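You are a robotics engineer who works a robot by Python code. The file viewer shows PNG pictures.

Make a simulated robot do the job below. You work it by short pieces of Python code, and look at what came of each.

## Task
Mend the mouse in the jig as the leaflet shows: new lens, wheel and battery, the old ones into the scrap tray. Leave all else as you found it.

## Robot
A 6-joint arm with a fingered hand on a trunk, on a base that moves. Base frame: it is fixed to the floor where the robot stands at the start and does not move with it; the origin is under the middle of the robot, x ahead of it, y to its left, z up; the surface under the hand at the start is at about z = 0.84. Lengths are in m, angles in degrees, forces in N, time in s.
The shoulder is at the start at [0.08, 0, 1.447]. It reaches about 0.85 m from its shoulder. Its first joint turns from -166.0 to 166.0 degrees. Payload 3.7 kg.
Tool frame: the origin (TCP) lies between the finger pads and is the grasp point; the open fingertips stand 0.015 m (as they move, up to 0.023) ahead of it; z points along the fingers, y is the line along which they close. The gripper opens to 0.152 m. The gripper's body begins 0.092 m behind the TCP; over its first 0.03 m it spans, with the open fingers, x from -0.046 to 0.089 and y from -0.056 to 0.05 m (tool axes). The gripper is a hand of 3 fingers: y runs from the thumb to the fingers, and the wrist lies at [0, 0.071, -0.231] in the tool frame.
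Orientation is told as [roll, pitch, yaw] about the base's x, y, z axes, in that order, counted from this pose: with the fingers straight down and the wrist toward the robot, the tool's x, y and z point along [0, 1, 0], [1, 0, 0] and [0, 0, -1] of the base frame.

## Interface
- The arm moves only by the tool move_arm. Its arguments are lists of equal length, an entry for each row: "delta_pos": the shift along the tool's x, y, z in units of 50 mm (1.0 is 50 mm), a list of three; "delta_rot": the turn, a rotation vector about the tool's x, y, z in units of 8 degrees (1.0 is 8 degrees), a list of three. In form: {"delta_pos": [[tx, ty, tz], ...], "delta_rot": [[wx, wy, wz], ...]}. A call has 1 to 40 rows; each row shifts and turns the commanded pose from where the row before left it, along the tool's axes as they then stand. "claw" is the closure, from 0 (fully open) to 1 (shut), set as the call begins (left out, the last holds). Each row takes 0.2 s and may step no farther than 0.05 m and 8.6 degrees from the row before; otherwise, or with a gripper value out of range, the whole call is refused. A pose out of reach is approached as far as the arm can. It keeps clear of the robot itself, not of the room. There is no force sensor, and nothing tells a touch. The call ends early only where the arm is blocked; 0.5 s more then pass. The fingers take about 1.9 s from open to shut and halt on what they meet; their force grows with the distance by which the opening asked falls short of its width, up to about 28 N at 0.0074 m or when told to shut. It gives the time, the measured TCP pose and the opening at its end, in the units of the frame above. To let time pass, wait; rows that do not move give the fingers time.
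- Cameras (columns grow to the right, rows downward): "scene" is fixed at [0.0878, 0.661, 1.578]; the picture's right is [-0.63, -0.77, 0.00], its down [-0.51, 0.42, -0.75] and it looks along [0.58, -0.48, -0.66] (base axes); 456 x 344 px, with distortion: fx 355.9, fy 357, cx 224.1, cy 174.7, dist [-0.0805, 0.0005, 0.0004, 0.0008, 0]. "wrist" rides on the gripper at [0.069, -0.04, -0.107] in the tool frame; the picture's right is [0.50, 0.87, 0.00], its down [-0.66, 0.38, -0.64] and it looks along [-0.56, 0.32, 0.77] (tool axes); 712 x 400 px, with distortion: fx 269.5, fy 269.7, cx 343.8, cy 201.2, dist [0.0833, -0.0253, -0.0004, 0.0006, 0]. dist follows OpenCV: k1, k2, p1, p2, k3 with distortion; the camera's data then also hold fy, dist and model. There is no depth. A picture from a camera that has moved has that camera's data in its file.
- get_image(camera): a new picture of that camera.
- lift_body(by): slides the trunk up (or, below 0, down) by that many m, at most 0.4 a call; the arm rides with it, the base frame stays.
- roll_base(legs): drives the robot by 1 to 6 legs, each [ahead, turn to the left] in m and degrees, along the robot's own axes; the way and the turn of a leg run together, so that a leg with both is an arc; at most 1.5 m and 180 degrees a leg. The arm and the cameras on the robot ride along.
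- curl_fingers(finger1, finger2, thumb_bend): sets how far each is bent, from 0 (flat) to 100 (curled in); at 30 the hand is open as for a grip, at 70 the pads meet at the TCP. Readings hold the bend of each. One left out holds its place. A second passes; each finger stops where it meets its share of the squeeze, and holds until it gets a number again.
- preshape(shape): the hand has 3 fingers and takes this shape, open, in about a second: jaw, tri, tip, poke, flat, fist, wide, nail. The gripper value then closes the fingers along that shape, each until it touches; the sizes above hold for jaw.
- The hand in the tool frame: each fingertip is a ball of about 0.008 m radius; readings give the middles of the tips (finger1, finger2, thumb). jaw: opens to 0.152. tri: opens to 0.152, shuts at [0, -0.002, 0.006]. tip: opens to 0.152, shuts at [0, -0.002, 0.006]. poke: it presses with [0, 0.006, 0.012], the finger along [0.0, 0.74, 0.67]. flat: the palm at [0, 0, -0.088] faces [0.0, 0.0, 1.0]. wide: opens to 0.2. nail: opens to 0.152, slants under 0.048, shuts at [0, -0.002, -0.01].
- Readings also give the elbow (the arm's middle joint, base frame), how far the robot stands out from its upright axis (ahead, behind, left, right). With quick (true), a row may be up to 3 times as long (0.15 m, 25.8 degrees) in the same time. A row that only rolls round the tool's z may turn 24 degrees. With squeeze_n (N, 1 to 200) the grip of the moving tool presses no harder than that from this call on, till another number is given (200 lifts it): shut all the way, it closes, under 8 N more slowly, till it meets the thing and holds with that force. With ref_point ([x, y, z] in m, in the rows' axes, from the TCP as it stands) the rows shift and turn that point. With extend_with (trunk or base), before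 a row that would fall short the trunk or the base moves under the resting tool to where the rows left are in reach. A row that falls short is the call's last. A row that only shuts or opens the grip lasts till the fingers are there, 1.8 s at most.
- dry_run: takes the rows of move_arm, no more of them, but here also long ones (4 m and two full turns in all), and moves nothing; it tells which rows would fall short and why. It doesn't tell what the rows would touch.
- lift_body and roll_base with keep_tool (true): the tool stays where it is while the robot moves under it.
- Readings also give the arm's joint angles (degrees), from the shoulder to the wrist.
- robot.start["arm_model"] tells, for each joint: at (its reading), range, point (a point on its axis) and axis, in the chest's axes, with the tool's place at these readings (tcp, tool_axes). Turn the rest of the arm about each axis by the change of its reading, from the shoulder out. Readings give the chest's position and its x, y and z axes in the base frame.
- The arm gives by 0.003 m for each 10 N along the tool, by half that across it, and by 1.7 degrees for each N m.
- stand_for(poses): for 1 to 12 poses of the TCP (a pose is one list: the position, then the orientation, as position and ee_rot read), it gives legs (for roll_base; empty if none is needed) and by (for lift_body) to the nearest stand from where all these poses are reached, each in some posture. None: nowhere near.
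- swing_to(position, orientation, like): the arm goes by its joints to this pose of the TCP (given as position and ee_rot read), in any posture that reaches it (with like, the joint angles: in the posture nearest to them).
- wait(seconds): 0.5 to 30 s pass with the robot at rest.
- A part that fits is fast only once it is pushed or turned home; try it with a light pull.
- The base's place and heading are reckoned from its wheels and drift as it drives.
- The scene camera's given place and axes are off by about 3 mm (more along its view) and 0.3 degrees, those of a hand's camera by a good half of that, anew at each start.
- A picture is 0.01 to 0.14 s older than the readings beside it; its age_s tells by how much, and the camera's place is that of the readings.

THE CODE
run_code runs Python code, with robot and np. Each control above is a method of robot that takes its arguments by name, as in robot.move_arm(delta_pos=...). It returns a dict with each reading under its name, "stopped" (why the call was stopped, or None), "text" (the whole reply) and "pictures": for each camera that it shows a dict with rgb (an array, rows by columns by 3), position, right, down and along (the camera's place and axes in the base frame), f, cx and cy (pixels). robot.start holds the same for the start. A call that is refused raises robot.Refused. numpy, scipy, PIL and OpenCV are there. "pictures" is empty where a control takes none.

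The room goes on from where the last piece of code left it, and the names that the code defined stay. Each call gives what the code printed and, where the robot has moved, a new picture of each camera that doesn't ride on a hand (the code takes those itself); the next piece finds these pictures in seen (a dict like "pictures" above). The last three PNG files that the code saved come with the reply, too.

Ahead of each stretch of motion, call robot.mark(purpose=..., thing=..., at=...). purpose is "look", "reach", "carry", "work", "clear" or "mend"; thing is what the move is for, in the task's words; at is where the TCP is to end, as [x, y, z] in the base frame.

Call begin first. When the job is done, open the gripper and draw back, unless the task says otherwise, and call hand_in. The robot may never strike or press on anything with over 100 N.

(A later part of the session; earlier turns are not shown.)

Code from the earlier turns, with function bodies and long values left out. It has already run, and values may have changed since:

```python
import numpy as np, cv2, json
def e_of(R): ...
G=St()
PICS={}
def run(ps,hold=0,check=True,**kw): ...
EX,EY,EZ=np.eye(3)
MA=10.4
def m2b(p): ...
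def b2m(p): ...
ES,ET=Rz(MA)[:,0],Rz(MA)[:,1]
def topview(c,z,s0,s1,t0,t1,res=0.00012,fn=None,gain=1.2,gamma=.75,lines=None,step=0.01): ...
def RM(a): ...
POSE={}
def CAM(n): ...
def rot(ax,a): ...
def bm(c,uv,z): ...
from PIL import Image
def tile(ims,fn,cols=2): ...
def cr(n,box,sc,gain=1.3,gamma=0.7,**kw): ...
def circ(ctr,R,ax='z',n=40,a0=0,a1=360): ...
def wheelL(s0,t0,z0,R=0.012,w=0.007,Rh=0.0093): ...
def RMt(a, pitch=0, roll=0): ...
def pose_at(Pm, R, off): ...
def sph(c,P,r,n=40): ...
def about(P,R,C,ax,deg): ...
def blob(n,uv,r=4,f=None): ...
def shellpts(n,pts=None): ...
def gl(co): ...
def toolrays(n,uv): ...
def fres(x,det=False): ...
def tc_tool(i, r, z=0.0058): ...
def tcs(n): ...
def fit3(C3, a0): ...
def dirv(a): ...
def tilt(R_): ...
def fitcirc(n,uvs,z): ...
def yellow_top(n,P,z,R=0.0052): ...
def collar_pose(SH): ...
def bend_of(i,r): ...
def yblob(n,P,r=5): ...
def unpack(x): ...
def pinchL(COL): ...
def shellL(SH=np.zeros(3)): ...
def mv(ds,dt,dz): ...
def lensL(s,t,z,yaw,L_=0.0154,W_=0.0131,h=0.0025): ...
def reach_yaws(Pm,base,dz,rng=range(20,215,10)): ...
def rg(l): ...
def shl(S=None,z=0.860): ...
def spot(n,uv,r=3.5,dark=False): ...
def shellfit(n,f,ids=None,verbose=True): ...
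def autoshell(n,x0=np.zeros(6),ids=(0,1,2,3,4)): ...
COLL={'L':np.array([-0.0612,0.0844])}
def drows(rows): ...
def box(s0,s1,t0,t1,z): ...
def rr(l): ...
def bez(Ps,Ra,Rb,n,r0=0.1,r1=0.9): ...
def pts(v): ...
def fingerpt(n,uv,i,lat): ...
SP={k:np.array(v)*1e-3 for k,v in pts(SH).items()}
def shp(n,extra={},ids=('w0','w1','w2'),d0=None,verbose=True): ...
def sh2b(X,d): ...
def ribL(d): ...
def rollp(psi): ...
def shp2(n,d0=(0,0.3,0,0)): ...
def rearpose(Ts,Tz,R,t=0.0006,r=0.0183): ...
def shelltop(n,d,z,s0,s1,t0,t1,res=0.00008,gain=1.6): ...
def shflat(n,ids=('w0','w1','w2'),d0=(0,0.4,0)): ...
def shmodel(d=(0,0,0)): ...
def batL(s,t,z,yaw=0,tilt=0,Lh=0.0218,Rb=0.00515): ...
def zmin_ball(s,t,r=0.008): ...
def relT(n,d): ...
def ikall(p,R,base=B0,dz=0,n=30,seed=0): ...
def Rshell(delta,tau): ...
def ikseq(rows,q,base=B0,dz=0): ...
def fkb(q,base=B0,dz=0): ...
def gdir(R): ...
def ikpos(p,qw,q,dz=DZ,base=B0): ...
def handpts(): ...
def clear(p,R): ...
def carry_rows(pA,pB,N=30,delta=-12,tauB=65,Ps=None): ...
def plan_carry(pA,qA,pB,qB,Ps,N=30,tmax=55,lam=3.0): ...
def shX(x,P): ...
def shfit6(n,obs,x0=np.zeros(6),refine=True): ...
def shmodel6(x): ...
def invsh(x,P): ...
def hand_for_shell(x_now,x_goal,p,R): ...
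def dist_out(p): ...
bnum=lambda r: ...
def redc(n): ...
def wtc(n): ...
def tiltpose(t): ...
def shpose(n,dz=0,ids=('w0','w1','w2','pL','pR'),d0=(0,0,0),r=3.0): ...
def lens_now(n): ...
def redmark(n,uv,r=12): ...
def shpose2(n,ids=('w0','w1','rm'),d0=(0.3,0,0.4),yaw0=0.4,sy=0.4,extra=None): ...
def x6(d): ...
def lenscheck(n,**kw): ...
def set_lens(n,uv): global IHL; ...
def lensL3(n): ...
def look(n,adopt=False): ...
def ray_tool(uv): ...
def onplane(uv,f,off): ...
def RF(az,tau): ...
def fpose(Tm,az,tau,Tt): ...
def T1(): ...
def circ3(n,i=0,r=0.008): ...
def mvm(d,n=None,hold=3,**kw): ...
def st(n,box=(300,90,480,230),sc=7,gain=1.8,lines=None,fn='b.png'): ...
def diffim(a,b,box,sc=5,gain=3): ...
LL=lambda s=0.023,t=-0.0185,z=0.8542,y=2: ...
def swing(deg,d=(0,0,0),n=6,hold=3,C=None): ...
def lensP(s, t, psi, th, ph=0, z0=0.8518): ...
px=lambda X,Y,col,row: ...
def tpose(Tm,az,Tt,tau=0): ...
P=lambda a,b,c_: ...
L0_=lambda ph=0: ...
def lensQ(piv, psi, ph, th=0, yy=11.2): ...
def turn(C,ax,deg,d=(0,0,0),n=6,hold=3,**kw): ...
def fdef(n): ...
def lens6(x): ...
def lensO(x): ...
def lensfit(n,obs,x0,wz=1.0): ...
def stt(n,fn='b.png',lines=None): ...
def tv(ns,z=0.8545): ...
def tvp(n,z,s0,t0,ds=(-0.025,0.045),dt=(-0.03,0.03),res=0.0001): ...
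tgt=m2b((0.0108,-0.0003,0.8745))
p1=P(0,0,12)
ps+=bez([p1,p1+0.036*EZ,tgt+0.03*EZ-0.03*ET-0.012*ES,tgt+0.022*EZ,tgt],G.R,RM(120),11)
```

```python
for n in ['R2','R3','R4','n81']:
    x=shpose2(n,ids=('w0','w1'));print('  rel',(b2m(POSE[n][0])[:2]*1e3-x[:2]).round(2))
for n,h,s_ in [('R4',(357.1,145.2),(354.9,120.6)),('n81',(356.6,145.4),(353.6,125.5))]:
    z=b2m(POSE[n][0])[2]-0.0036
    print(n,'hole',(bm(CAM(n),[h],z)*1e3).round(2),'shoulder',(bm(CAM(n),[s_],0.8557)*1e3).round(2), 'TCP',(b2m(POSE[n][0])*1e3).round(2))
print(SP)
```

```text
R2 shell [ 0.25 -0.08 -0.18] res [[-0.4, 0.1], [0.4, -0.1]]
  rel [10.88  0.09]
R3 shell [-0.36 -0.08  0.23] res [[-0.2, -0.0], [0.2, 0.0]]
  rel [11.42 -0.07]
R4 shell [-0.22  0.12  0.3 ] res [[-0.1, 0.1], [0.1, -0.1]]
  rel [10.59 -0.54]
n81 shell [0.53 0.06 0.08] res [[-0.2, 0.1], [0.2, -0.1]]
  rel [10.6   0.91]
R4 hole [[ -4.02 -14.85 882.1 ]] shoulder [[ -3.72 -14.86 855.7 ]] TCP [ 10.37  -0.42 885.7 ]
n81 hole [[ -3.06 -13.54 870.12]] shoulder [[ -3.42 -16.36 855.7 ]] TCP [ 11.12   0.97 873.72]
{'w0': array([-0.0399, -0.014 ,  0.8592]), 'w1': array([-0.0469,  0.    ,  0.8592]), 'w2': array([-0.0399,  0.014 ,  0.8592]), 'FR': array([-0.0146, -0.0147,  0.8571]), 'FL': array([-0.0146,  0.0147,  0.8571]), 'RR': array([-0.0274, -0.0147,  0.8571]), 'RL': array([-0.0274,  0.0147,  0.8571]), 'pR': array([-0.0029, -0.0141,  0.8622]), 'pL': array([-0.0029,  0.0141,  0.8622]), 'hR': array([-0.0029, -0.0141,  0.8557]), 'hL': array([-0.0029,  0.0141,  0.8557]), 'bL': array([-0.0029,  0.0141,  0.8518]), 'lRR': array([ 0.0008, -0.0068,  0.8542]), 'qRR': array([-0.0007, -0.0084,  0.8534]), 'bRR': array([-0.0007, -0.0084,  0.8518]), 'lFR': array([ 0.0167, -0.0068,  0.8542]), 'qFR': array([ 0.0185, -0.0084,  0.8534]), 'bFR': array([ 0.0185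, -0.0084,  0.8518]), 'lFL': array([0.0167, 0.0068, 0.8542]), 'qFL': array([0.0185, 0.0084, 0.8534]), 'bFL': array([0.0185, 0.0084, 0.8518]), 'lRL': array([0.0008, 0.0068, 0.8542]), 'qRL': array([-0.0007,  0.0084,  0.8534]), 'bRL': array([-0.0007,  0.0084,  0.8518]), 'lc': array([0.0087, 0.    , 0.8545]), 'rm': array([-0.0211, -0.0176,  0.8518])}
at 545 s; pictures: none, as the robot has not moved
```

```python
def postL(ds,dt):
    return [circ((-0.0029+ds,-0.0141+dt,0.8557),0.004),circ((-0.0029+ds,-0.0141+dt,0.8518),0.004),circ((-0.0029+ds,-0.0141+dt,0.8622),0.0015),circ((-0.0029+ds,-0.0141+dt,0.8557),0.0015)]
tile([cr('R4',(335,105,375,145),15,gain=2.2,lines=postL(-0.0002,0.0001)),cr('n81',(335,105,375,145),15,gain=2.2,lines=postL(0.0005,0.0001)),cr('R4',(335,105,375,145),15,gain=2.2),cr('n81',(335,105,375,145),15,gain=2.2)],'b.png',2)
```

```text
at 545 s; pictures: b.png
```

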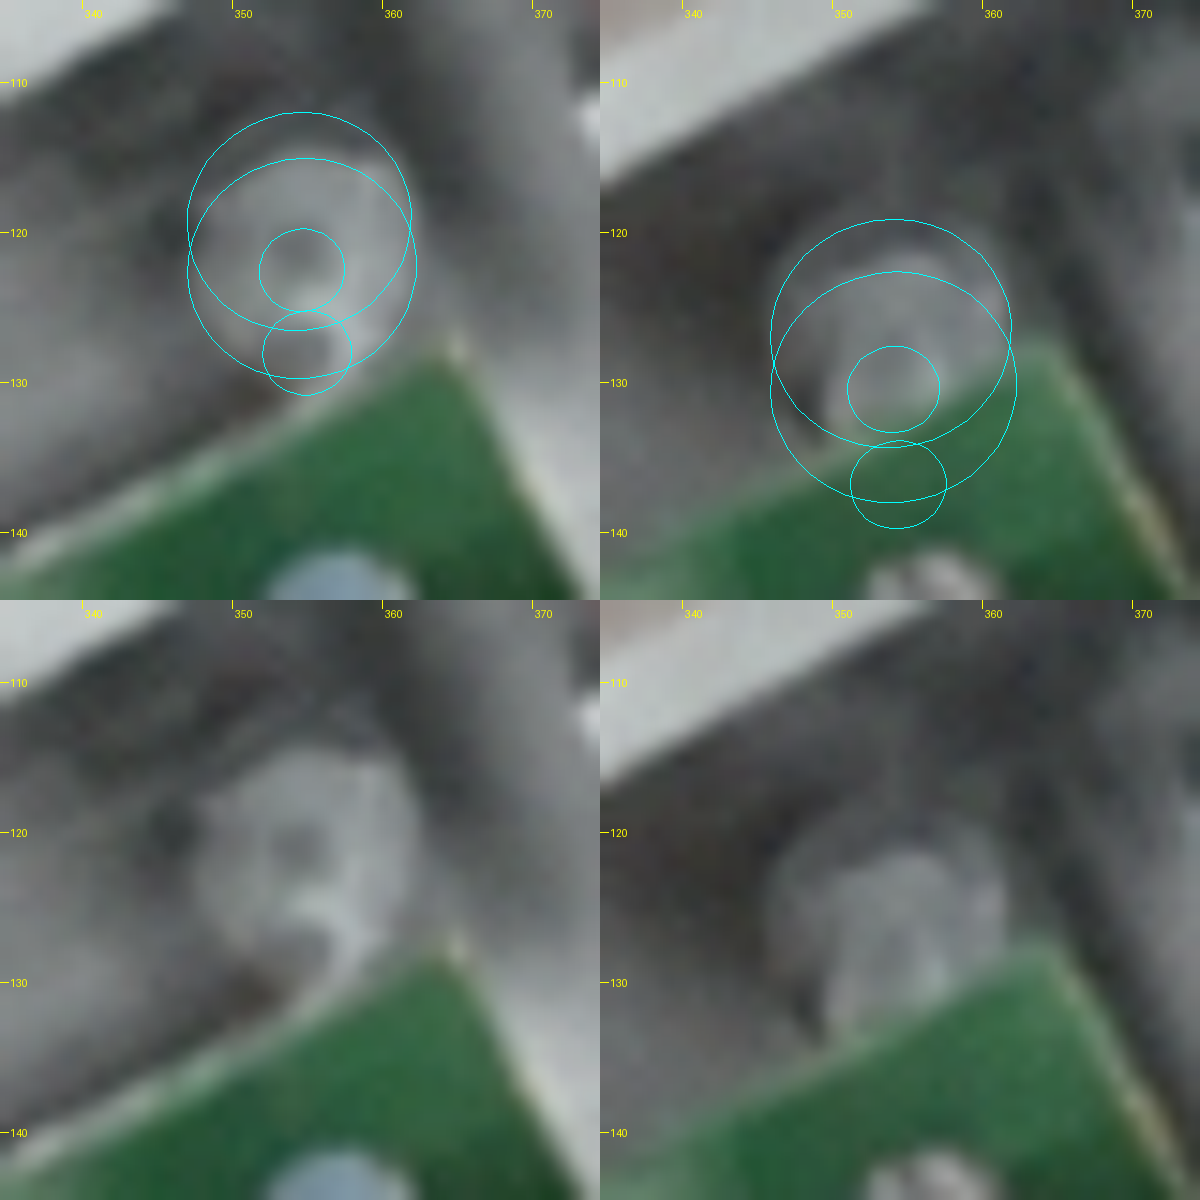

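```python
mvm([0.4,-0.8,-2.3],n=2)
c=look('n82');x=shpose2('n82',ids=('w0','w1'));print('  rel',(b2m(POSE['n82'][0])[:2]*1e3-x[:2]).round(2))
tile([cr('n82',(280,95,400,245),6,gain=2.0,lines=postL(x[0]*1e-3,x[1]*1e-3))],'b.png',1)
```

```text
t 545.8 pos [0.5805, 0.0694, 0.8709] rot [-0.6, -0.1, 130.4] w 0.0092 q [59.7, 6.6, 0.0, 88.6, -26.9, -64.9, -134.6] chest 1.4473 stopped None
  err mm [ 0.5  1.1 -1.3] deg [ 0.46 -0.39  0.01] tips [[0.0119, 0.0073, -0.0096], [-0.012, 0.0071, -0.009], [0.0, -0.0129, -0.01]] bend [73.0, 72.0, 60.0]
n82 {'jFL': array([ 0.1, -0.8])}
 located n82 corr [ 0.2  0.2  0.3  0.2 -0.2  0. ] cost 0.7 mouse frame [ 0.0115 -0.0001  0.8707] rot [ -0.64  -0.08 119.99] off G [ 0.1  1.  -1.5]
n82 shell [ 0.21 -0.32  0.17] res [[-0.2, 0.0], [0.3, -0.0]]
  rel [11.27  0.19]
at 546 s; pictures: scene, b.png
```

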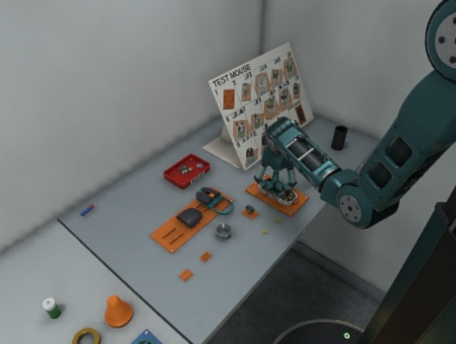

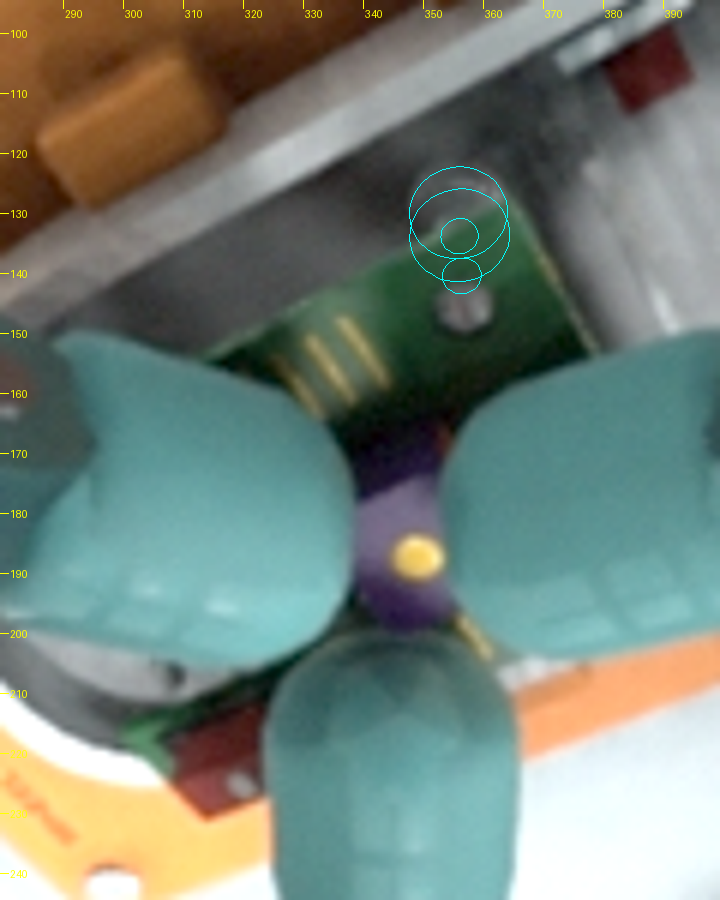

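```python
mvm([-0.15,-0.1,-5.3],n=3)
c=look('n83');x=shpose2('n83',ids=('w0','w1'));print('  rel',(b2m(POSE['n83'][0])[:2]*1e3-x[:2]).round(2))
tile([cr('n83',(280,95,400,245),6,gain=2.0,lines=postL(x[0]*1e-3,x[1]*1e-3)),cr('R3',(280,95,400,245),6,gain=2.0)],'b.png',2)
```

```text
t 547.1 pos [0.5807, 0.07, 0.8661] rot [-0.6, -0.1, 130.4] w 0.0092 q [59.7, 6.7, 0.0, 87.4, -27.2, -64.0, -134.0] chest 1.4473 stopped None
  err mm [ 0.8  1.8 -0.8] deg [ 0.46 -0.39  0.01] tips [[0.0119, 0.0073, -0.0096], [-0.012, 0.0071, -0.009], [0.0, -0.0129, -0.01]] bend [73.0, 72.0, 60.0]
n83 {'jFL': array([0.9, 0.2])}
 located n83 corr [ 0.4 -0.3 -0.  -0.1 -0.  -0.4] cost 1.0 mouse frame [0.0118 0.     0.8659] rot [ -0.62  -0.05 119.99] off G [ 0.5  1.3 -1. ]
n83 shell [ 0.55 -0.29 -0.15] res [[-0.3, 0.1], [0.3, -0.1]]
  rel [11.25  0.32]
at 547 s; pictures: scene, b.png
```

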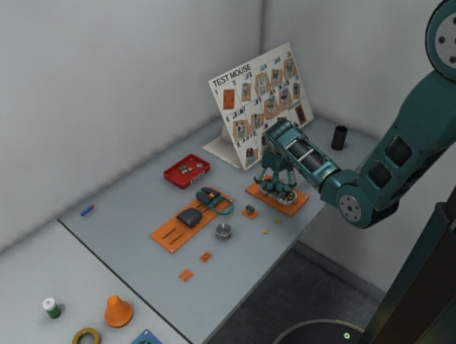

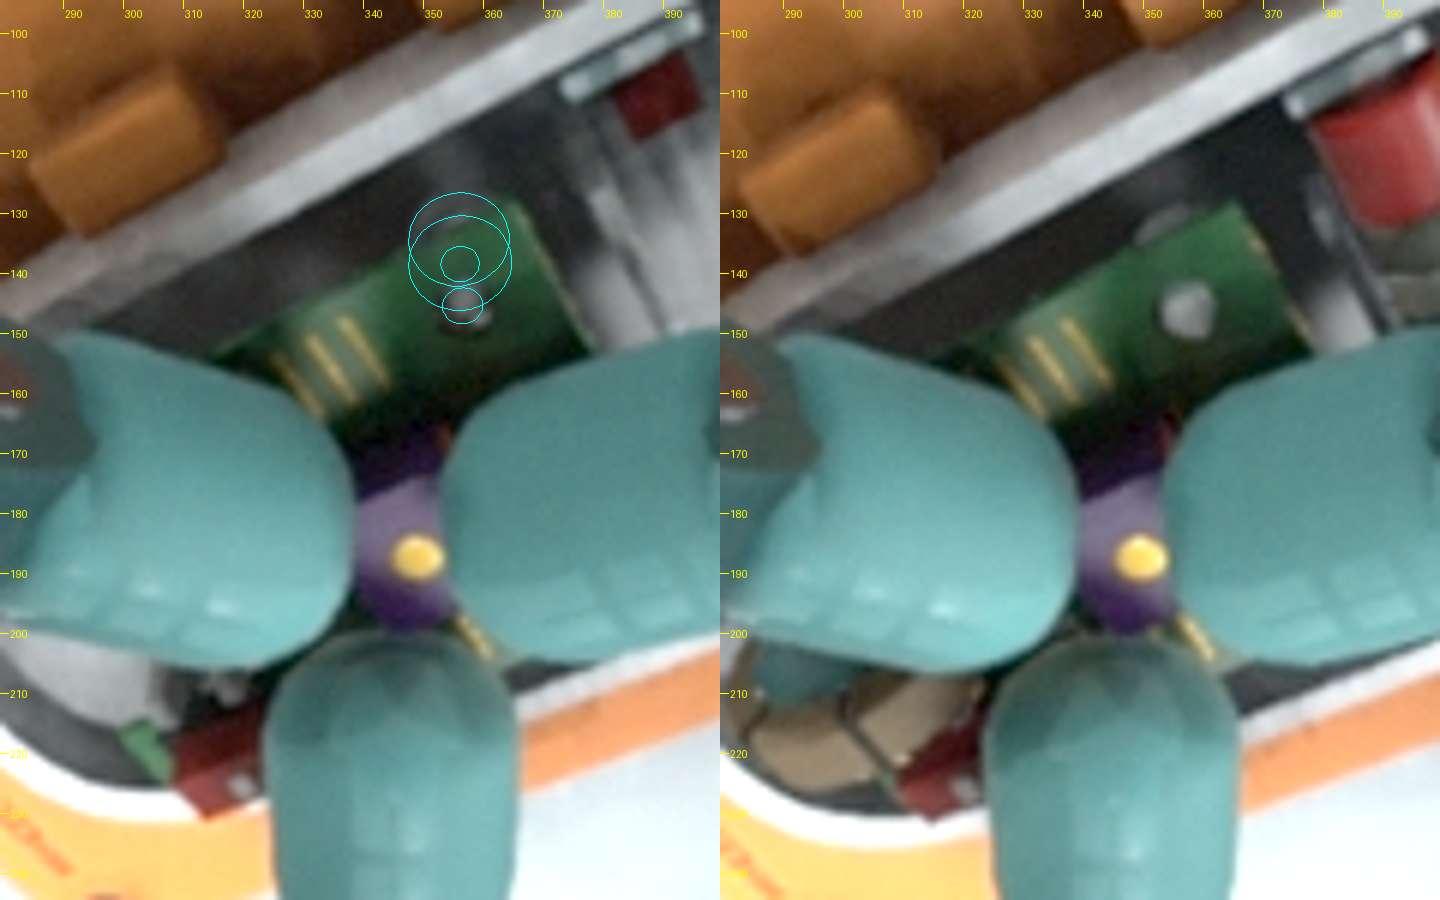

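```python
mvm([-0.2,-0.2,-5.9],n=4)
c=look('n84');x=shpose2('n84',ids=('w0','w1'));print('  rel',(b2m(POSE['n84'][0])[:2]*1e3-x[:2]).round(2))
tile([cr('n84',(280,95,400,245),6,gain=2.0),cr('R2',(280,95,400,245),6,gain=2.0)],'b.png',2)
```

```text
t 548.6 pos [0.5804, 0.0689, 0.8612] rot [-0.6, -0.1, 130.4] w 0.0092 q [59.9, 6.8, 0.0, 86.0, -27.4, -62.7, -133.5] chest 1.4486 stopped None
  err mm [0.7 0.9 0.2] deg [ 0.46 -0.39  0.01] tips [[0.0119, 0.0073, -0.0096], [-0.012, 0.0071, -0.009], [0.0, -0.0129, -0.01]] bend [73.0, 72.0, 60.0]
n84 {'jFL': array([1. , 0.8])}
 located n84 corr [ 0.4 -0.5 -0.2 -0.2  0.1 -0.5] cost 1.8 mouse frame [ 0.0116 -0.001   0.8604] rot [ -0.65  -0.06 119.96] off G [ 0.6  0.5 -0.6]
n84 shell [ 0.12 -0.55 -0.14] res [[-0.4, 0.1], [0.5, -0.1]]
  rel [11.45 -0.45]
at 549 s; pictures: scene, b.png
```

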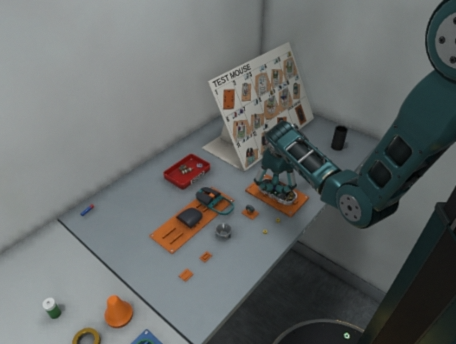

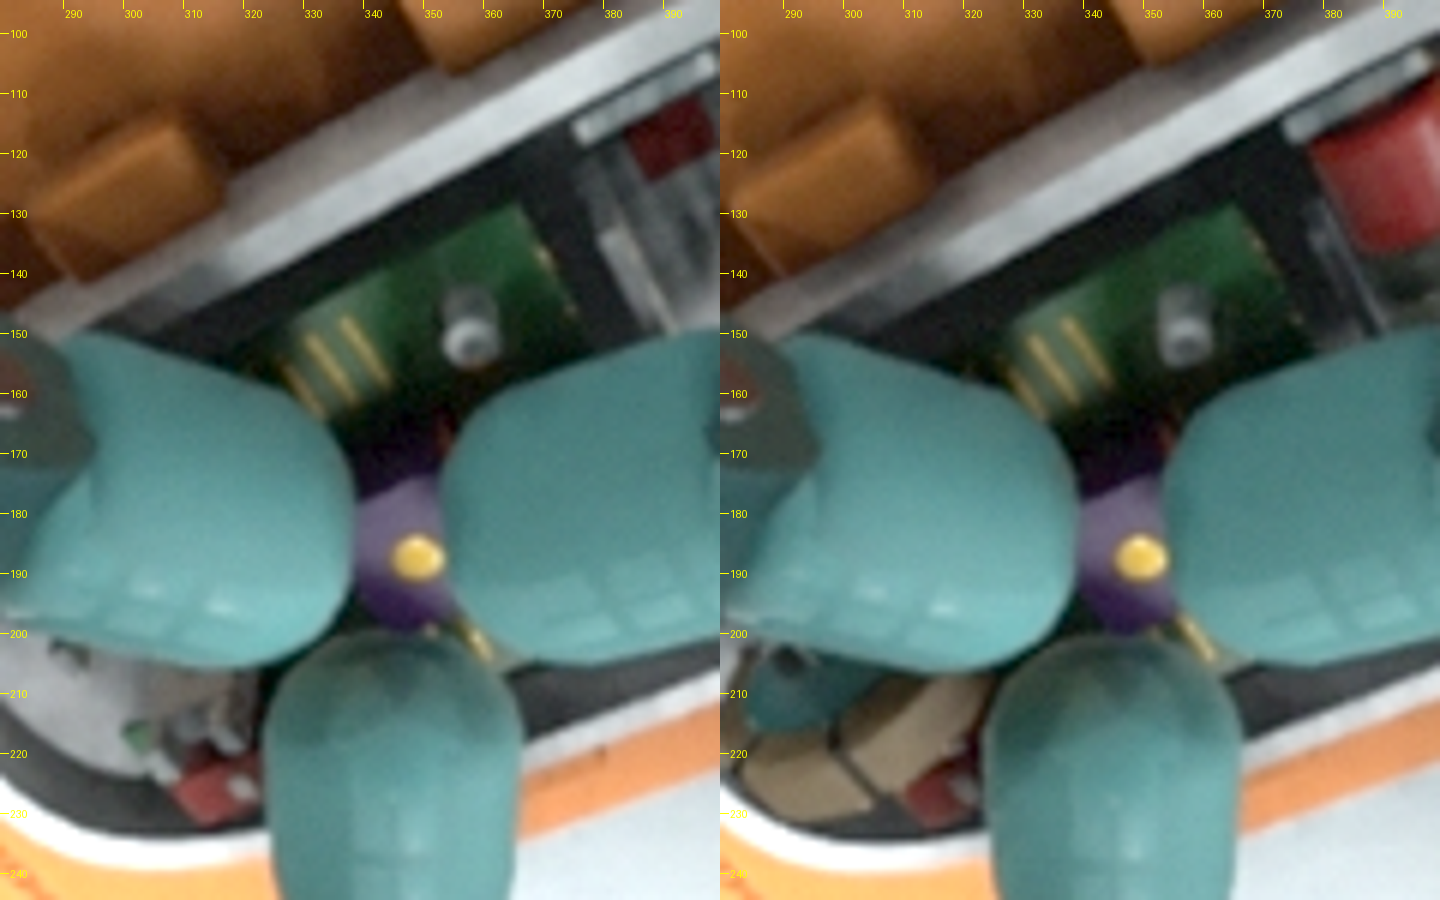

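```python
mvm([0,0,-0.8],n=1,hold=1)
robot.mark(purpose='clear',thing='circuit board',at=list(P(0,0,20)))
run([],hold=3,claw=0.86)
for n in PICS:
    if n in POSE and 'tips' in PICS[n]:
        p=b2m(POSE[n][0])
        for nm,q in (('pL',(-0.0029,0.0141)),('pR',(-0.0029,-0.0141)),('cL',COLL['L'][:2] if abs(COLL['L'][0])<0.3 else b2m(COLL['L'])[:2]),('cR',COLL['R'][:2] if abs(COLL['R'][0])<0.3 else b2m(COLL['R'])[:2])):
            if np.linalg.norm(p[:2]-np.array(q))<0.005 and p[2]<0.885: 
                T=PICS[n]['tips'];print(nm,n,(p*1e3).round(1),(e_of(POSE[n][1])-[0,0,MA]).round(1),(np.hypot(T[:,0],T[:,1])*1e3).round(1),(T[:,2]*1e3).round(1))
print(COLL)
```

```text
t 549.1 pos [0.5804, 0.0689, 0.8611] rot [-0.6, -0.1, 130.4] w 0.0092 q [59.9, 6.8, 0.0, 86.0, -27.4, -62.7, -133.5] chest 1.4486 stopped None
  err mm [0.7 0.9 0.9] deg [ 0.46 -0.39  0.01] tips [[0.0119, 0.0073, -0.0096], [-0.012, 0.0071, -0.009], [0.0, -0.0129, -0.01]] bend [73.0, 72.0, 60.0]
t 550.7 pos [0.5792, 0.0699, 0.8594] rot [-0.6, -0.1, 130.4] w 0.0201 q [59.9, 6.7, 0.0, 86.0, -27.4, -62.6, -133.5] chest 1.4486 stopped None
  err mm [-0.5  1.9 -0.8] deg [ 0.46 -0.39  0.01] tips [[0.016, 0.0088, -0.0082], [-0.0166, 0.0101, -0.0094], [-0.0003, -0.0191, -0.0099]] bend [71.0, 70.0, 56.0]
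pL P0 [ -4.   13.9 873.7] [ 0.1  0.2 71.8] [23.3 23.4 22.8] [-9.4 -8.6 -9.9]
pL P1 [ -4.1  13.6 874. ] [ 0.1  0.2 71.7] [23.3 23.4 22.8] [-9.4 -8.6 -9.9]
pL P2 [ -3.2  13.7 861.6] [-0.1 -0.2 72.4] [16.9 16.2 17. ] [ -9.6  -9.3 -10.4]
pL P3 [ -2.4  14.1 861.2] [-0.2 -0.2 72.5] [10.6 11.3 10.2] [-8.4 -8.9 -8.8]
pL P4 [ -2.4  14.8 865.2] [-0.2 -0.2 72.4] [10.6 11.3 10.2] [-8.4 -8.9 -8.8]
pL P5 [ -2.4  14.6 860.9] [-0.2 -0.2 72.4] [10.6 11.3 10.2] [-8.4 -8.9 -8.8]
pL P6 [ -2.3  14.2 861.1] [-0.3  0.1 84.2] [10.6 11.3 10.2] [-8.4 -8.9 -8.8]
pL P7 [ -2.2  14.2 865.6] [-0.3  0.  90.2] [10.6 11.3 10.2] [-8.4 -8.9 -8.8]
pL P8 [ -2.6  13.6 864.2] [ 3.9 -8.9 96.9] [10.6 11.3 10.2] [-8.4 -8.9 -8.8]
pL P9 [ -2.9  13.1 865.3] [  6.8 -13.8  96.4] [10.6 11.3  9. ] [-8.4 -8.9 -9.3]
pL P10 [ -3.   14.2 866.5] [-0.2 -0.3 92.2] [10.6 11.3  9. ] [-8.4 -8.9 -9.3]
pL P11 [ -2.6  14.2 868.6] [-0.2 -0.  72.5] [10.6 11.3  9. ] [-8.4 -8.9 -9.3]
cL P12 [-60.9  84.3 850.6] [ 0.1 -0.1 72.1] [10.6 11.3  9. ] [-8.4 -8.9 -9.3]
cL P13 [-60.6  84.3 846. ] [ 0.  -0.2 72.1] [21.  19.7 20.8] [-10.4  -9.7  -9.8]
pR Q0 [ -1.7 -14.  875.1] [ 0.1 -0.1 32. ] [21.  19.7 20.8] [-10.4  -9.7  -9.8]
pR Q1 [ -3.2 -14.8 861.6] [ 0.1 -0.2 32.1] [16.1 16.1 16.9] [-10.   -9.8 -10.2]
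pR Q2 [ -3.5 -13.9 862.1] [ 0.1 -0.2 32.1] [9.3 7.  9.9] [ -9.4 -10.9 -10.1]
pR Q3 [ -2.7 -15.4 862.7] [-7.6 11.4 24.5] [7.  7.  6.3] [-11.3 -10.9 -10.6]
pR Q4 [ -2.  -15.5 858.5] [ 0.   0.1 34.1] [16.  17.7 17.5] [-9.8 -9.4 -9.4]
pR Q5 [ -2.6 -14.4 859.8] [ 0.   0.1 34.1] [ 9.4 10.7 10.2] [-8.4 -8.8 -9.9]
pR Q6 [ -2.7 -14.  862.6] [-6.8 11.8 27.7] [10.2 10.7 10.2] [-9.5 -8.8 -9.9]
pR Q7 [ -3.2 -14.4 867.3] [ 0.1 -0.1 52.4] [10.2 10.7 10.2] [-9.5 -8.8 -9.9]
cR Q8 [-56.4 139.8 844.4] [ 0.1 -0.1 72.6] [10.2 10.7 10.2] [-9.5 -8.8 -9.9]
cR Q9 [-56.5 139.8 844. ] [ 0.2 -0.1 72.6] [23.8 23.7 23. ] [-10.2  -9.9  -9.2]
pL B47 [ -0.4  16.7 868.1] [ -0.2   0.1 119.7] [31.  31.8 32.5] [-10.1  -9.6  -9.8]
pL B48 [ -1.7  16.5 856.3] [ -0.3   0.  119.6] [31.  31.8 32.5] [-10.1  -9.6  -9.8]
{'L': array([-0.0612,  0.0844]), 'R': array([-0.0582,  0.1395])}
at 551 s; pictures: scene
```

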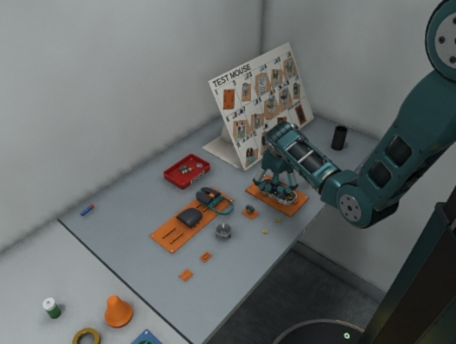

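```python
cl=m2b((-0.0612,0.0844,0.8445))
robot.mark(purpose='reach',thing='left collar',at=list(cl))
p1=P(0,0,9)
mid=m2b((-0.022,0.038,0.890))
ps=[(P(0,0,3),G.R),(p1,G.R)]+bez([p1,p1+0.02*EZ,mid],G.R,RM(100),4,r0=0.3,r1=1.0)
run(ps,hold=1)
c=look('n85')
tgt=cl+0.015*EZ
ps=bez([G.p,G.p-0.025*ES+0.03*ET,tgt+0.02*EZ,tgt],G.R,RM(72),6,r0=0,r1=0.85)
run(ps,hold=3)
c=look('n86')
tile([np.array(topview(CAM('n85'),0.857,-0.06,0.06,-0.035,0.035,res=0.00012,gain=1.4,step=0.01))],'a.png',1)
tile([cr('n86',(280,110,410,230),7,gain=1.5,lines=[circ((-0.0612,0.0844,0.848),0.0049)])],'b.png',1)
```

```text
t 552.3 pos [0.54, 0.1029, 0.8887] rot [-0.5, 0.1, 110.2] w 0.0201 q [52.0, 2.7, 0.0, 97.3, -36.6, -83.9, -113.0] chest 1.4486 stopped None
  err mm [-0.3  2.1 -1.3] deg [ 0.08 -0.5  -0.19] tips [[0.016, 0.0088, -0.0082], [-0.0166, 0.0101, -0.0094], [-0.0003, -0.0191, -0.0099]] bend [71.0, 70.0, 56.0]
n85 {'jFL': array([ 0.3, -0.6]), 'jRL': array([ 0.6, -0.5])}
 located n85 corr [ 0.3 -0.   0.3  0.1 -0.5  0.4] cost 0.8 mouse frame [-0.0217  0.0397  0.8889] rot [-0.56 -0.04 99.84] off G [-0.   1.7 -1.1]
t 554.2 pos [0.4947, 0.1408, 0.8584] rot [-0.3, -0.3, 82.5] w 0.0201 q [44.2, 1.0, 0.0, 92.7, -39.3, -101.4, -81.5] chest 1.4486 stopped None
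  err mm [ 1.3  1.4 -1.1] deg [ 0.26 -0.34  0.11] tips [[0.016, 0.0088, -0.0082], [-0.0166, 0.0101, -0.0094], [-0.0003, -0.0191, -0.0099]] bend [71.0, 70.0, 56.0]
n86 {'jRR': array([ 3.2, -0.3])}
 located n86 corr [ 0.1 -0.6  0.6 -0.7 -0.1  0.1] cost 2.0 mouse frame [-0.0596  0.085   0.8584] rot [-0.36 -0.28 72.11] off G [ 1.5  0.9 -1.1]
at 554 s; pictures: scene, a.png, b.png
```

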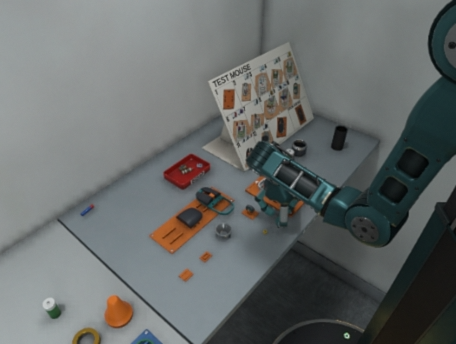

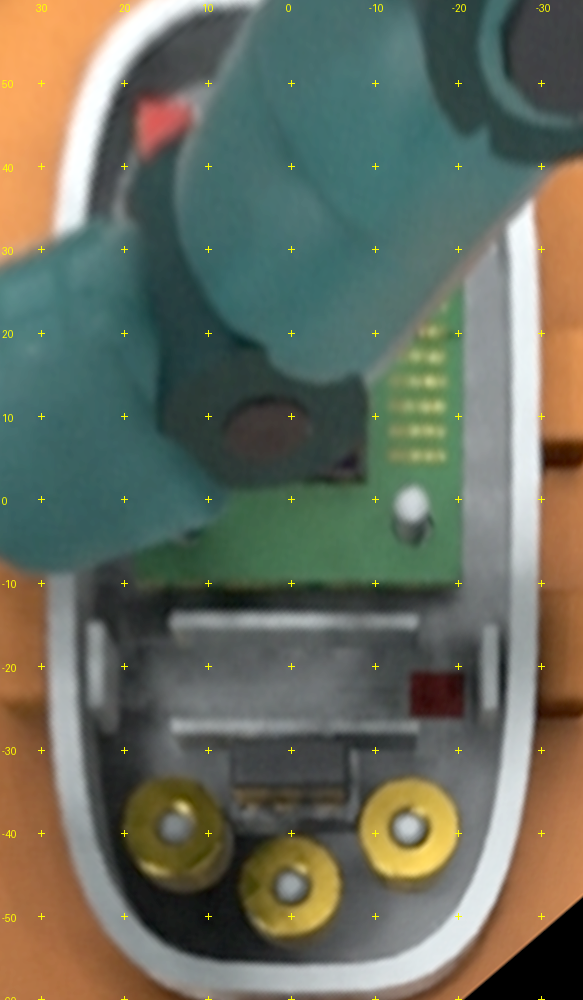

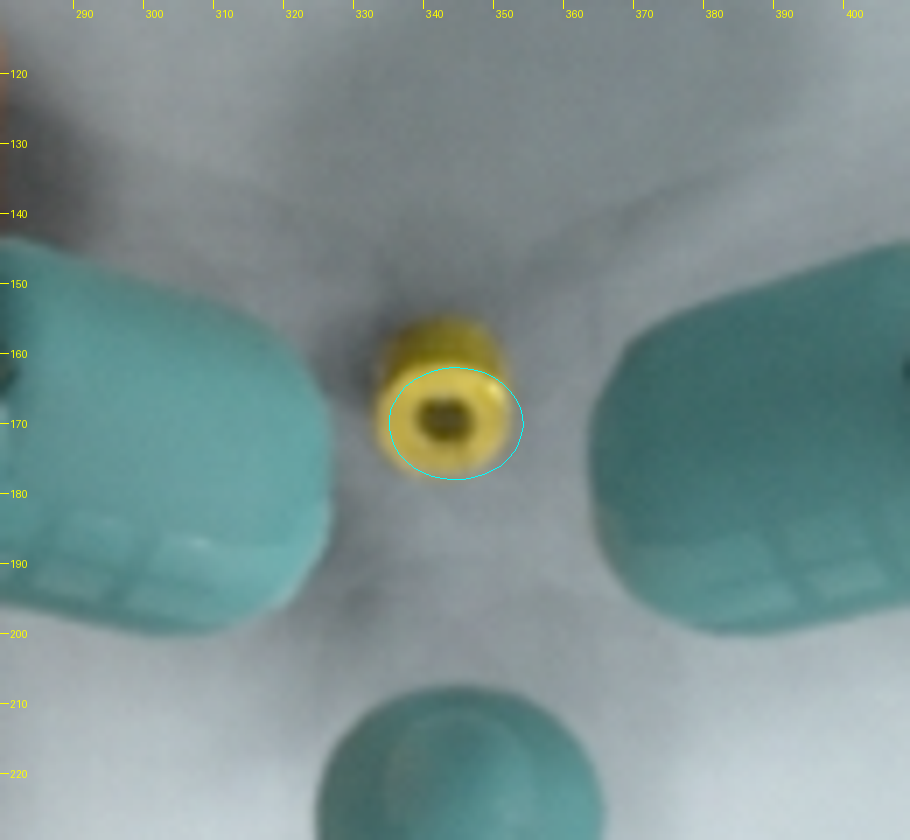

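```python
x=yellow_top('n86',(-0.0606,0.0838),0.848,R=0.0049);print(x)
def goto_act(n,tgt_m,R=None,fr=(0.5,0.85,1.0),hold=3,**kw):
    # shift the command by what separates the located hand from the wanted place
    d=m2b(tgt_m)-POSE[n][0];p0=G.p.copy();R=G.R if R is None else R
    return run([(p0+d*k,R) for k in fr],hold=hold,**kw)
goto_act('n86',(x[0],x[1],0.8440))
c=look('n87');x=yellow_top('n87',x,0.848,R=0.0049);print(x,'rel',((x[:2]-b2m(POSE['n87'][0])[:2])*1e3).round(2))
tile([cr('n87',(280,110,410,230),7,gain=1.5,lines=[circ((x[0],x[1],0.848),0.0049)])],'b.png',1)
```

```text
[-0.0613  0.0835  0.0049]
t 555.5 pos [0.4942, 0.1377, 0.8445] rot [-0.4, -0.4, 82.5] w 0.0201 q [44.6, 1.0, 0.0, 89.7, -39.0, -98.6, -79.9] chest 1.4486 stopped None
  err mm [ 2.2  0.1 -0.6] deg [ 0.34 -0.45  0.11] tips [[0.016, 0.0088, -0.0082], [-0.0166, 0.0101, -0.0094], [-0.0003, -0.0191, -0.0099]] bend [71.0, 70.0, 56.0]
n87 {}
 located n87 corr [0. 0. 0. 0. 0. 0.] cost 0.0 mouse frame [-0.0613  0.0825  0.8443] rot [-0.38 -0.37 72.14] off G [ 1.7 -0.1 -0.8]
[-0.0614  0.0832  0.0049] rel [-0.13  0.71]
at 556 s; pictures: scene, b.png
```

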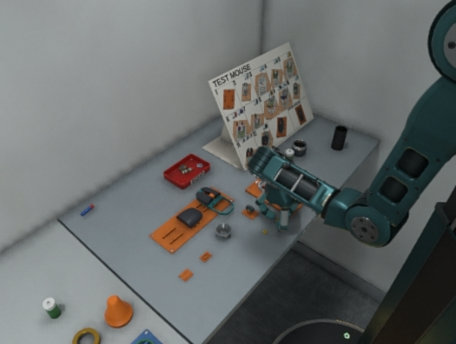

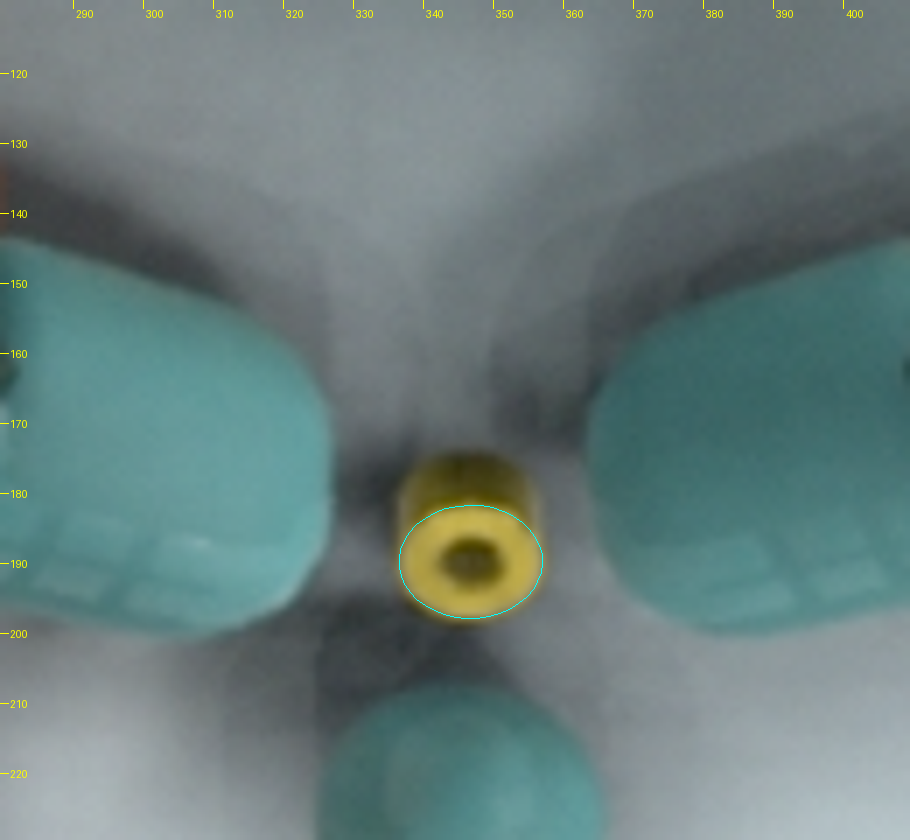

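```python
run([(P(0,0.5,-0.6),G.R)],hold=4,claw=1.0,squeeze_n=5)
c=look('n88')
tile([cr(n,(310,150,380,220),10,gain=1.8) for n in ['n88','Q8']],'b.png',2)
```

```text
t 557.5 pos [0.4919, 0.1398, 0.8432] rot [-0.3, -0.4, 82.5] w 0.0037 q [44.5, 0.9, 0.0, 89.6, -39.0, -98.6, -79.7] chest 1.4486 stopped None
  err mm [ 0.   1.8 -1.3] deg [ 0.36 -0.35  0.11] tips [[0.0078, 0.0054, -0.0109], [-0.0093, 0.0046, -0.0099], [-0.0002, -0.0112, -0.0104]] bend [74.0, 74.0, 61.0]
n88 {}
 located n88 corr [0. 0. 0. 0. 0. 0.] cost 0.0 mouse frame [-0.0623  0.0843  0.843 ] rot [-0.36 -0.4  72.12] off G [ 0.4  1.  -1.5]
at 558 s; pictures: scene, b.png
```

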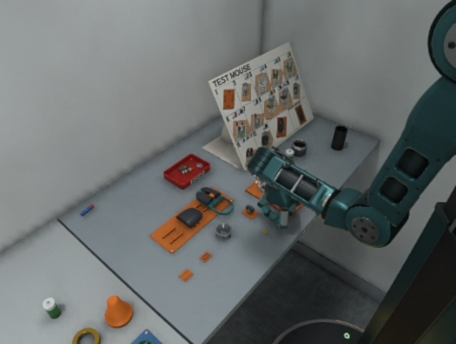

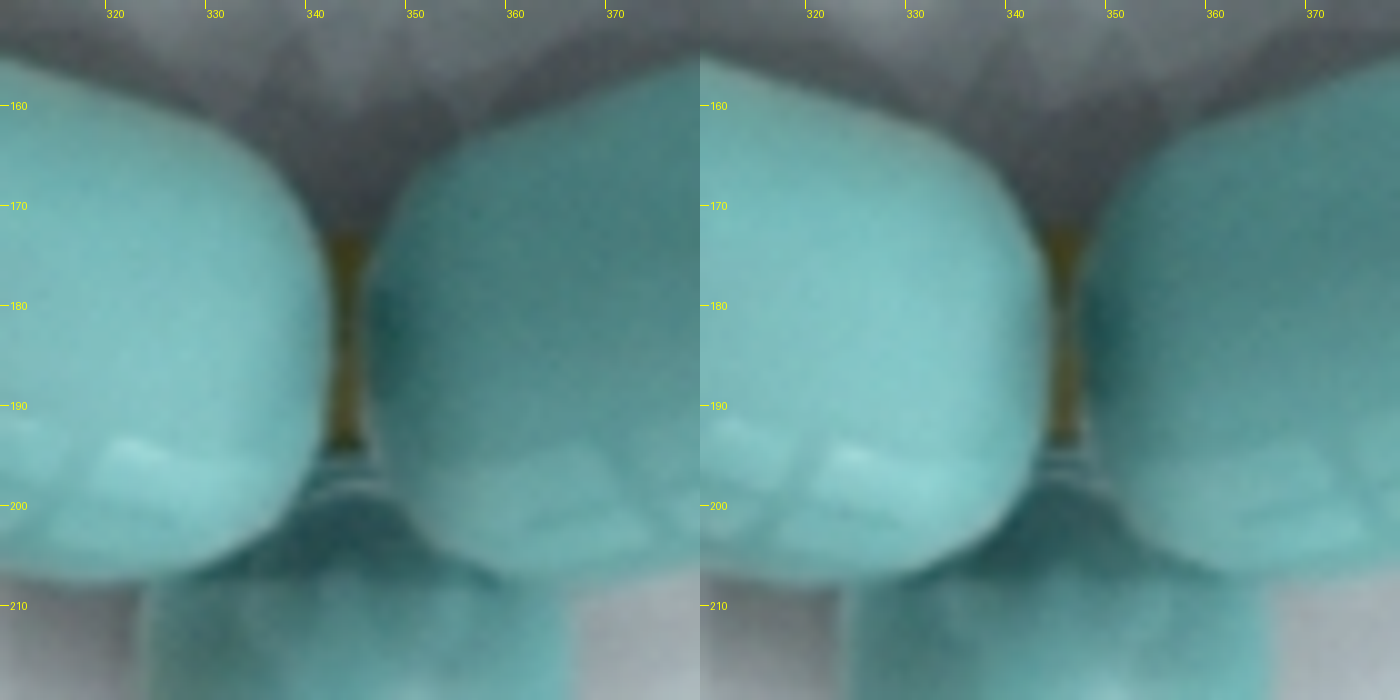

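```python
tgt=m2b((-0.0030,0.0135,0.8790))
robot.mark(purpose='carry',thing='left collar',at=list(m2b((-0.0025,0.014,0.859))))
ps=[(P(0,0,4),G.R),(P(0,0,11),G.R)];p1=P(0,0,11)
ps+=bez([p1,p1+0.04*EZ,tgt+0.025*EZ+0.02*ET-0.018*ES,tgt+0.016*EZ,tgt],G.R,RM(72),10)
run(ps,hold=3)
c=look('n89');x=shpose2('n89',ids=('w0','w1','w2'))
def postL2(ds,dt,sg=1):
    return [circ((-0.0029+ds,sg*0.0141+dt,0.8622),0.0015),circ((-0.0029+ds,sg*0.0141+dt,0.857),0.00225)]
tile([cr(n,(310,130,380,220),10,gain=1.8,lines=postL2(x[0]*1e-3,x[1]*1e-3) if n=='n89' else None) for n in ['n89','P3']],'b.png',2)
Image.fromarray(PICS['n89']['rgb']).resize((1424,800),Image.BICUBIC).save('a.png')
```

```text
t 560.6 pos [0.5631, 0.0815, 0.8792] rot [-0.4, -0.3, 82.5] w 0.0041 q [54.5, 12.6, 0.0, 82.2, -39.8, -95.6, -90.3] chest 1.4486 stopped None
  err mm [-0.3  1.4  0.2] deg [ 0.24 -0.44  0.11] tips [[0.0078, 0.0054, -0.0109], [-0.0083, 0.005, -0.0101], [-0.0002, -0.0112, -0.0104]] bend [74.0, 74.0, 61.0]
n89 {'jRL': array([0.3, 1.9])}
 located n89 corr [-0.4 -0.4 -0.1 -0.1  0.   0.3] cost 1.2 mouse frame [-0.003   0.0141  0.8787] rot [-0.45 -0.34 72.1 ] off G [-0.1  0.6 -0.3]
n89 shell [-0.06  0.05  0.19] res [[-0.0, 0.2], [-0.2, -0.3], [0.3, 0.1]]
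at 561 s; pictures: scene, b.png, a.png
```

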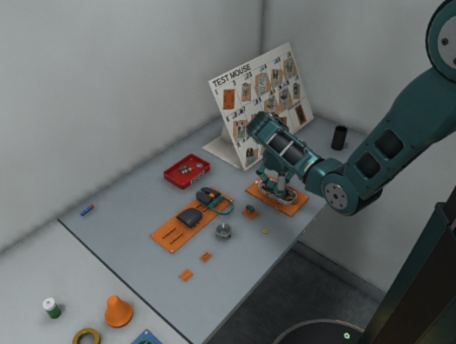

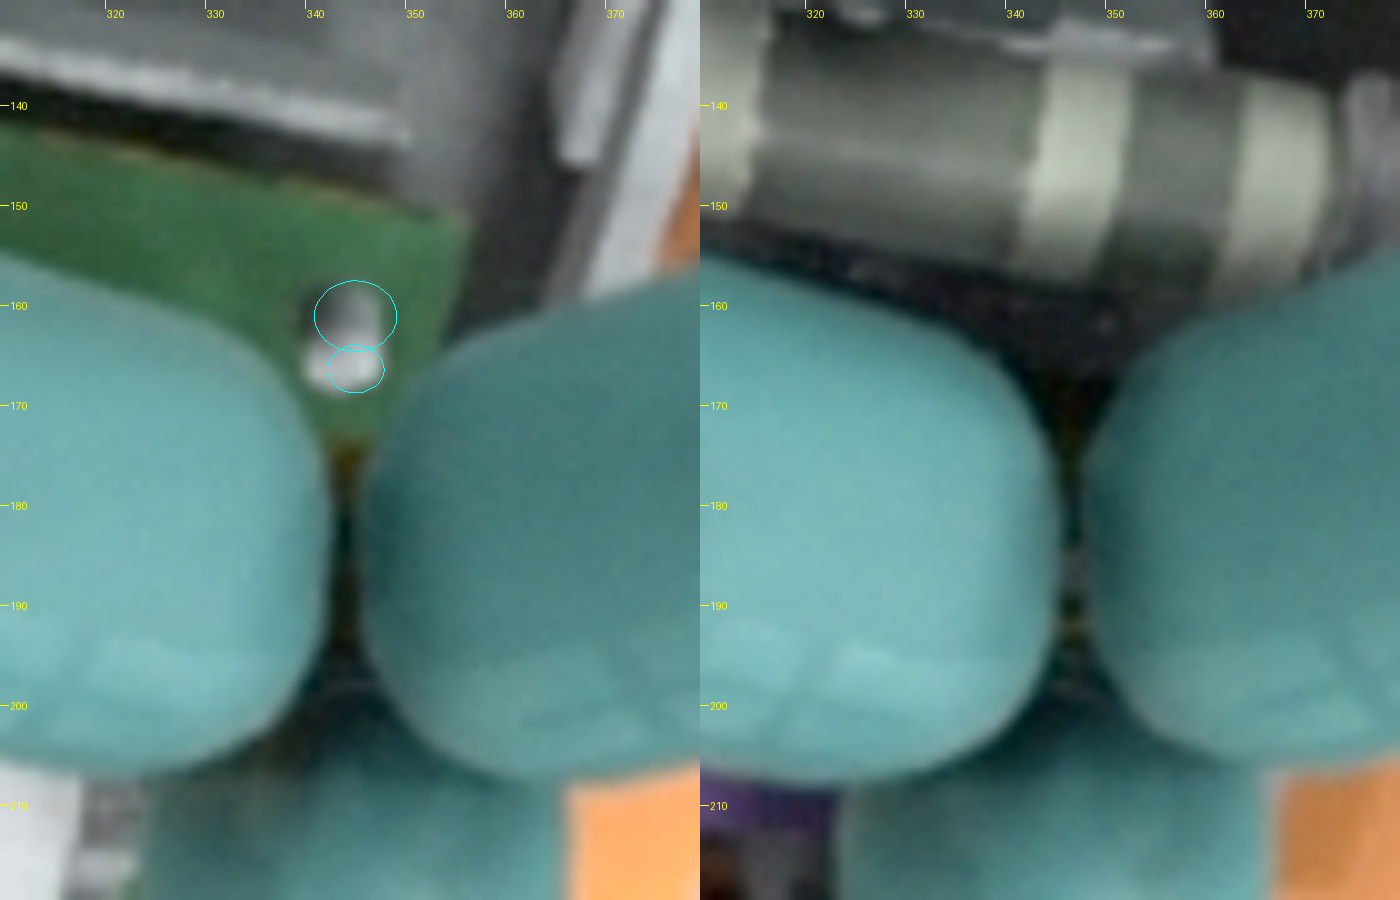

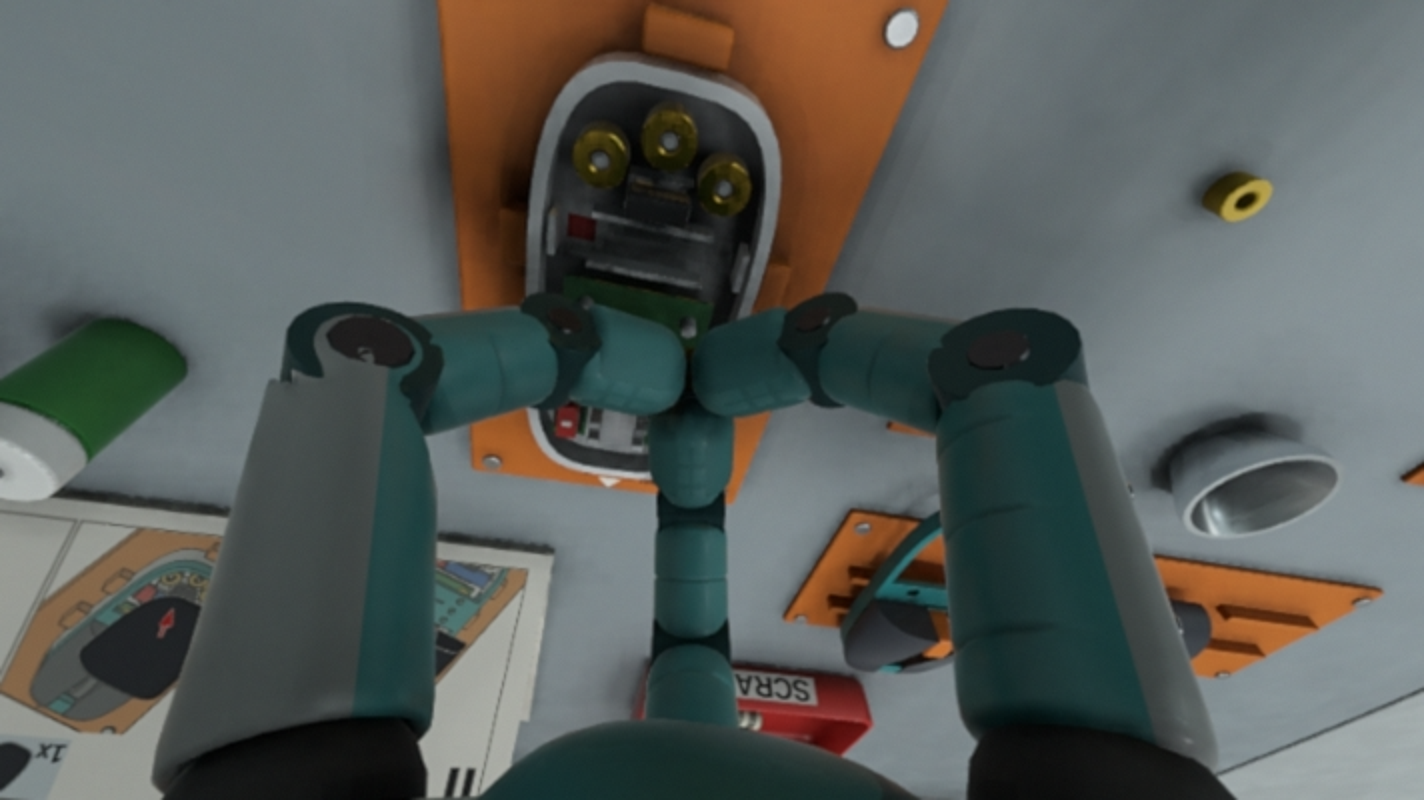

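```python
def collar_inhand(n,u,vb,vt,zb):
    c=CAM(n);a=bm(c,[(u,vb)],zb)[0];b=bm(c,[(u,vt)],zb+0.007)[0]
    d=(a-b2m(c['position']))[:2];d/=np.linalg.norm(d)
    c1=a[:2]+0.0049*d;c2=b[:2]-0.0049*d
    p,R=POSE[n];o=[]
    for cc in (c1,c2): o.append(R.T@(m2b((cc[0],cc[1],zb))-p))
    print(n,'in hand (tool mm)',(np.array(o)*1e3).round(2).tolist());return np.mean(o,0)
IHcol=collar_inhand('n88',344.2,172.9,194.6,0.841)
collar_inhand('Q8',346,172.2,194.4,0.841)
p,R=POSE['n89'];cb=b2m(p+R@IHcol);pt=bm(CAM('n89'),[(344.0,165.8)],0.8622)[0]
print('collar bottom',(cb*1e3).round(2),'post',(pt*1e3).round(2))
for n in ['P2','P13','n87']:
    pass
tile([cr(n,(330,155,360,205),20,gain=2.5) for n in ['n88','n89']],'b.png',2)
```

```text
n88 in hand (tool mm) [[0.65, -0.92, 1.95], [2.47, -2.03, 1.93]]
Q8 in hand (tool mm) [[0.6, 0.18, 3.38], [1.94, -0.79, 3.38]]
collar bottom [ -4.9   13.22 876.76] post [ -3.23  13.49 862.2 ]
at 561 s; pictures: b.png
```

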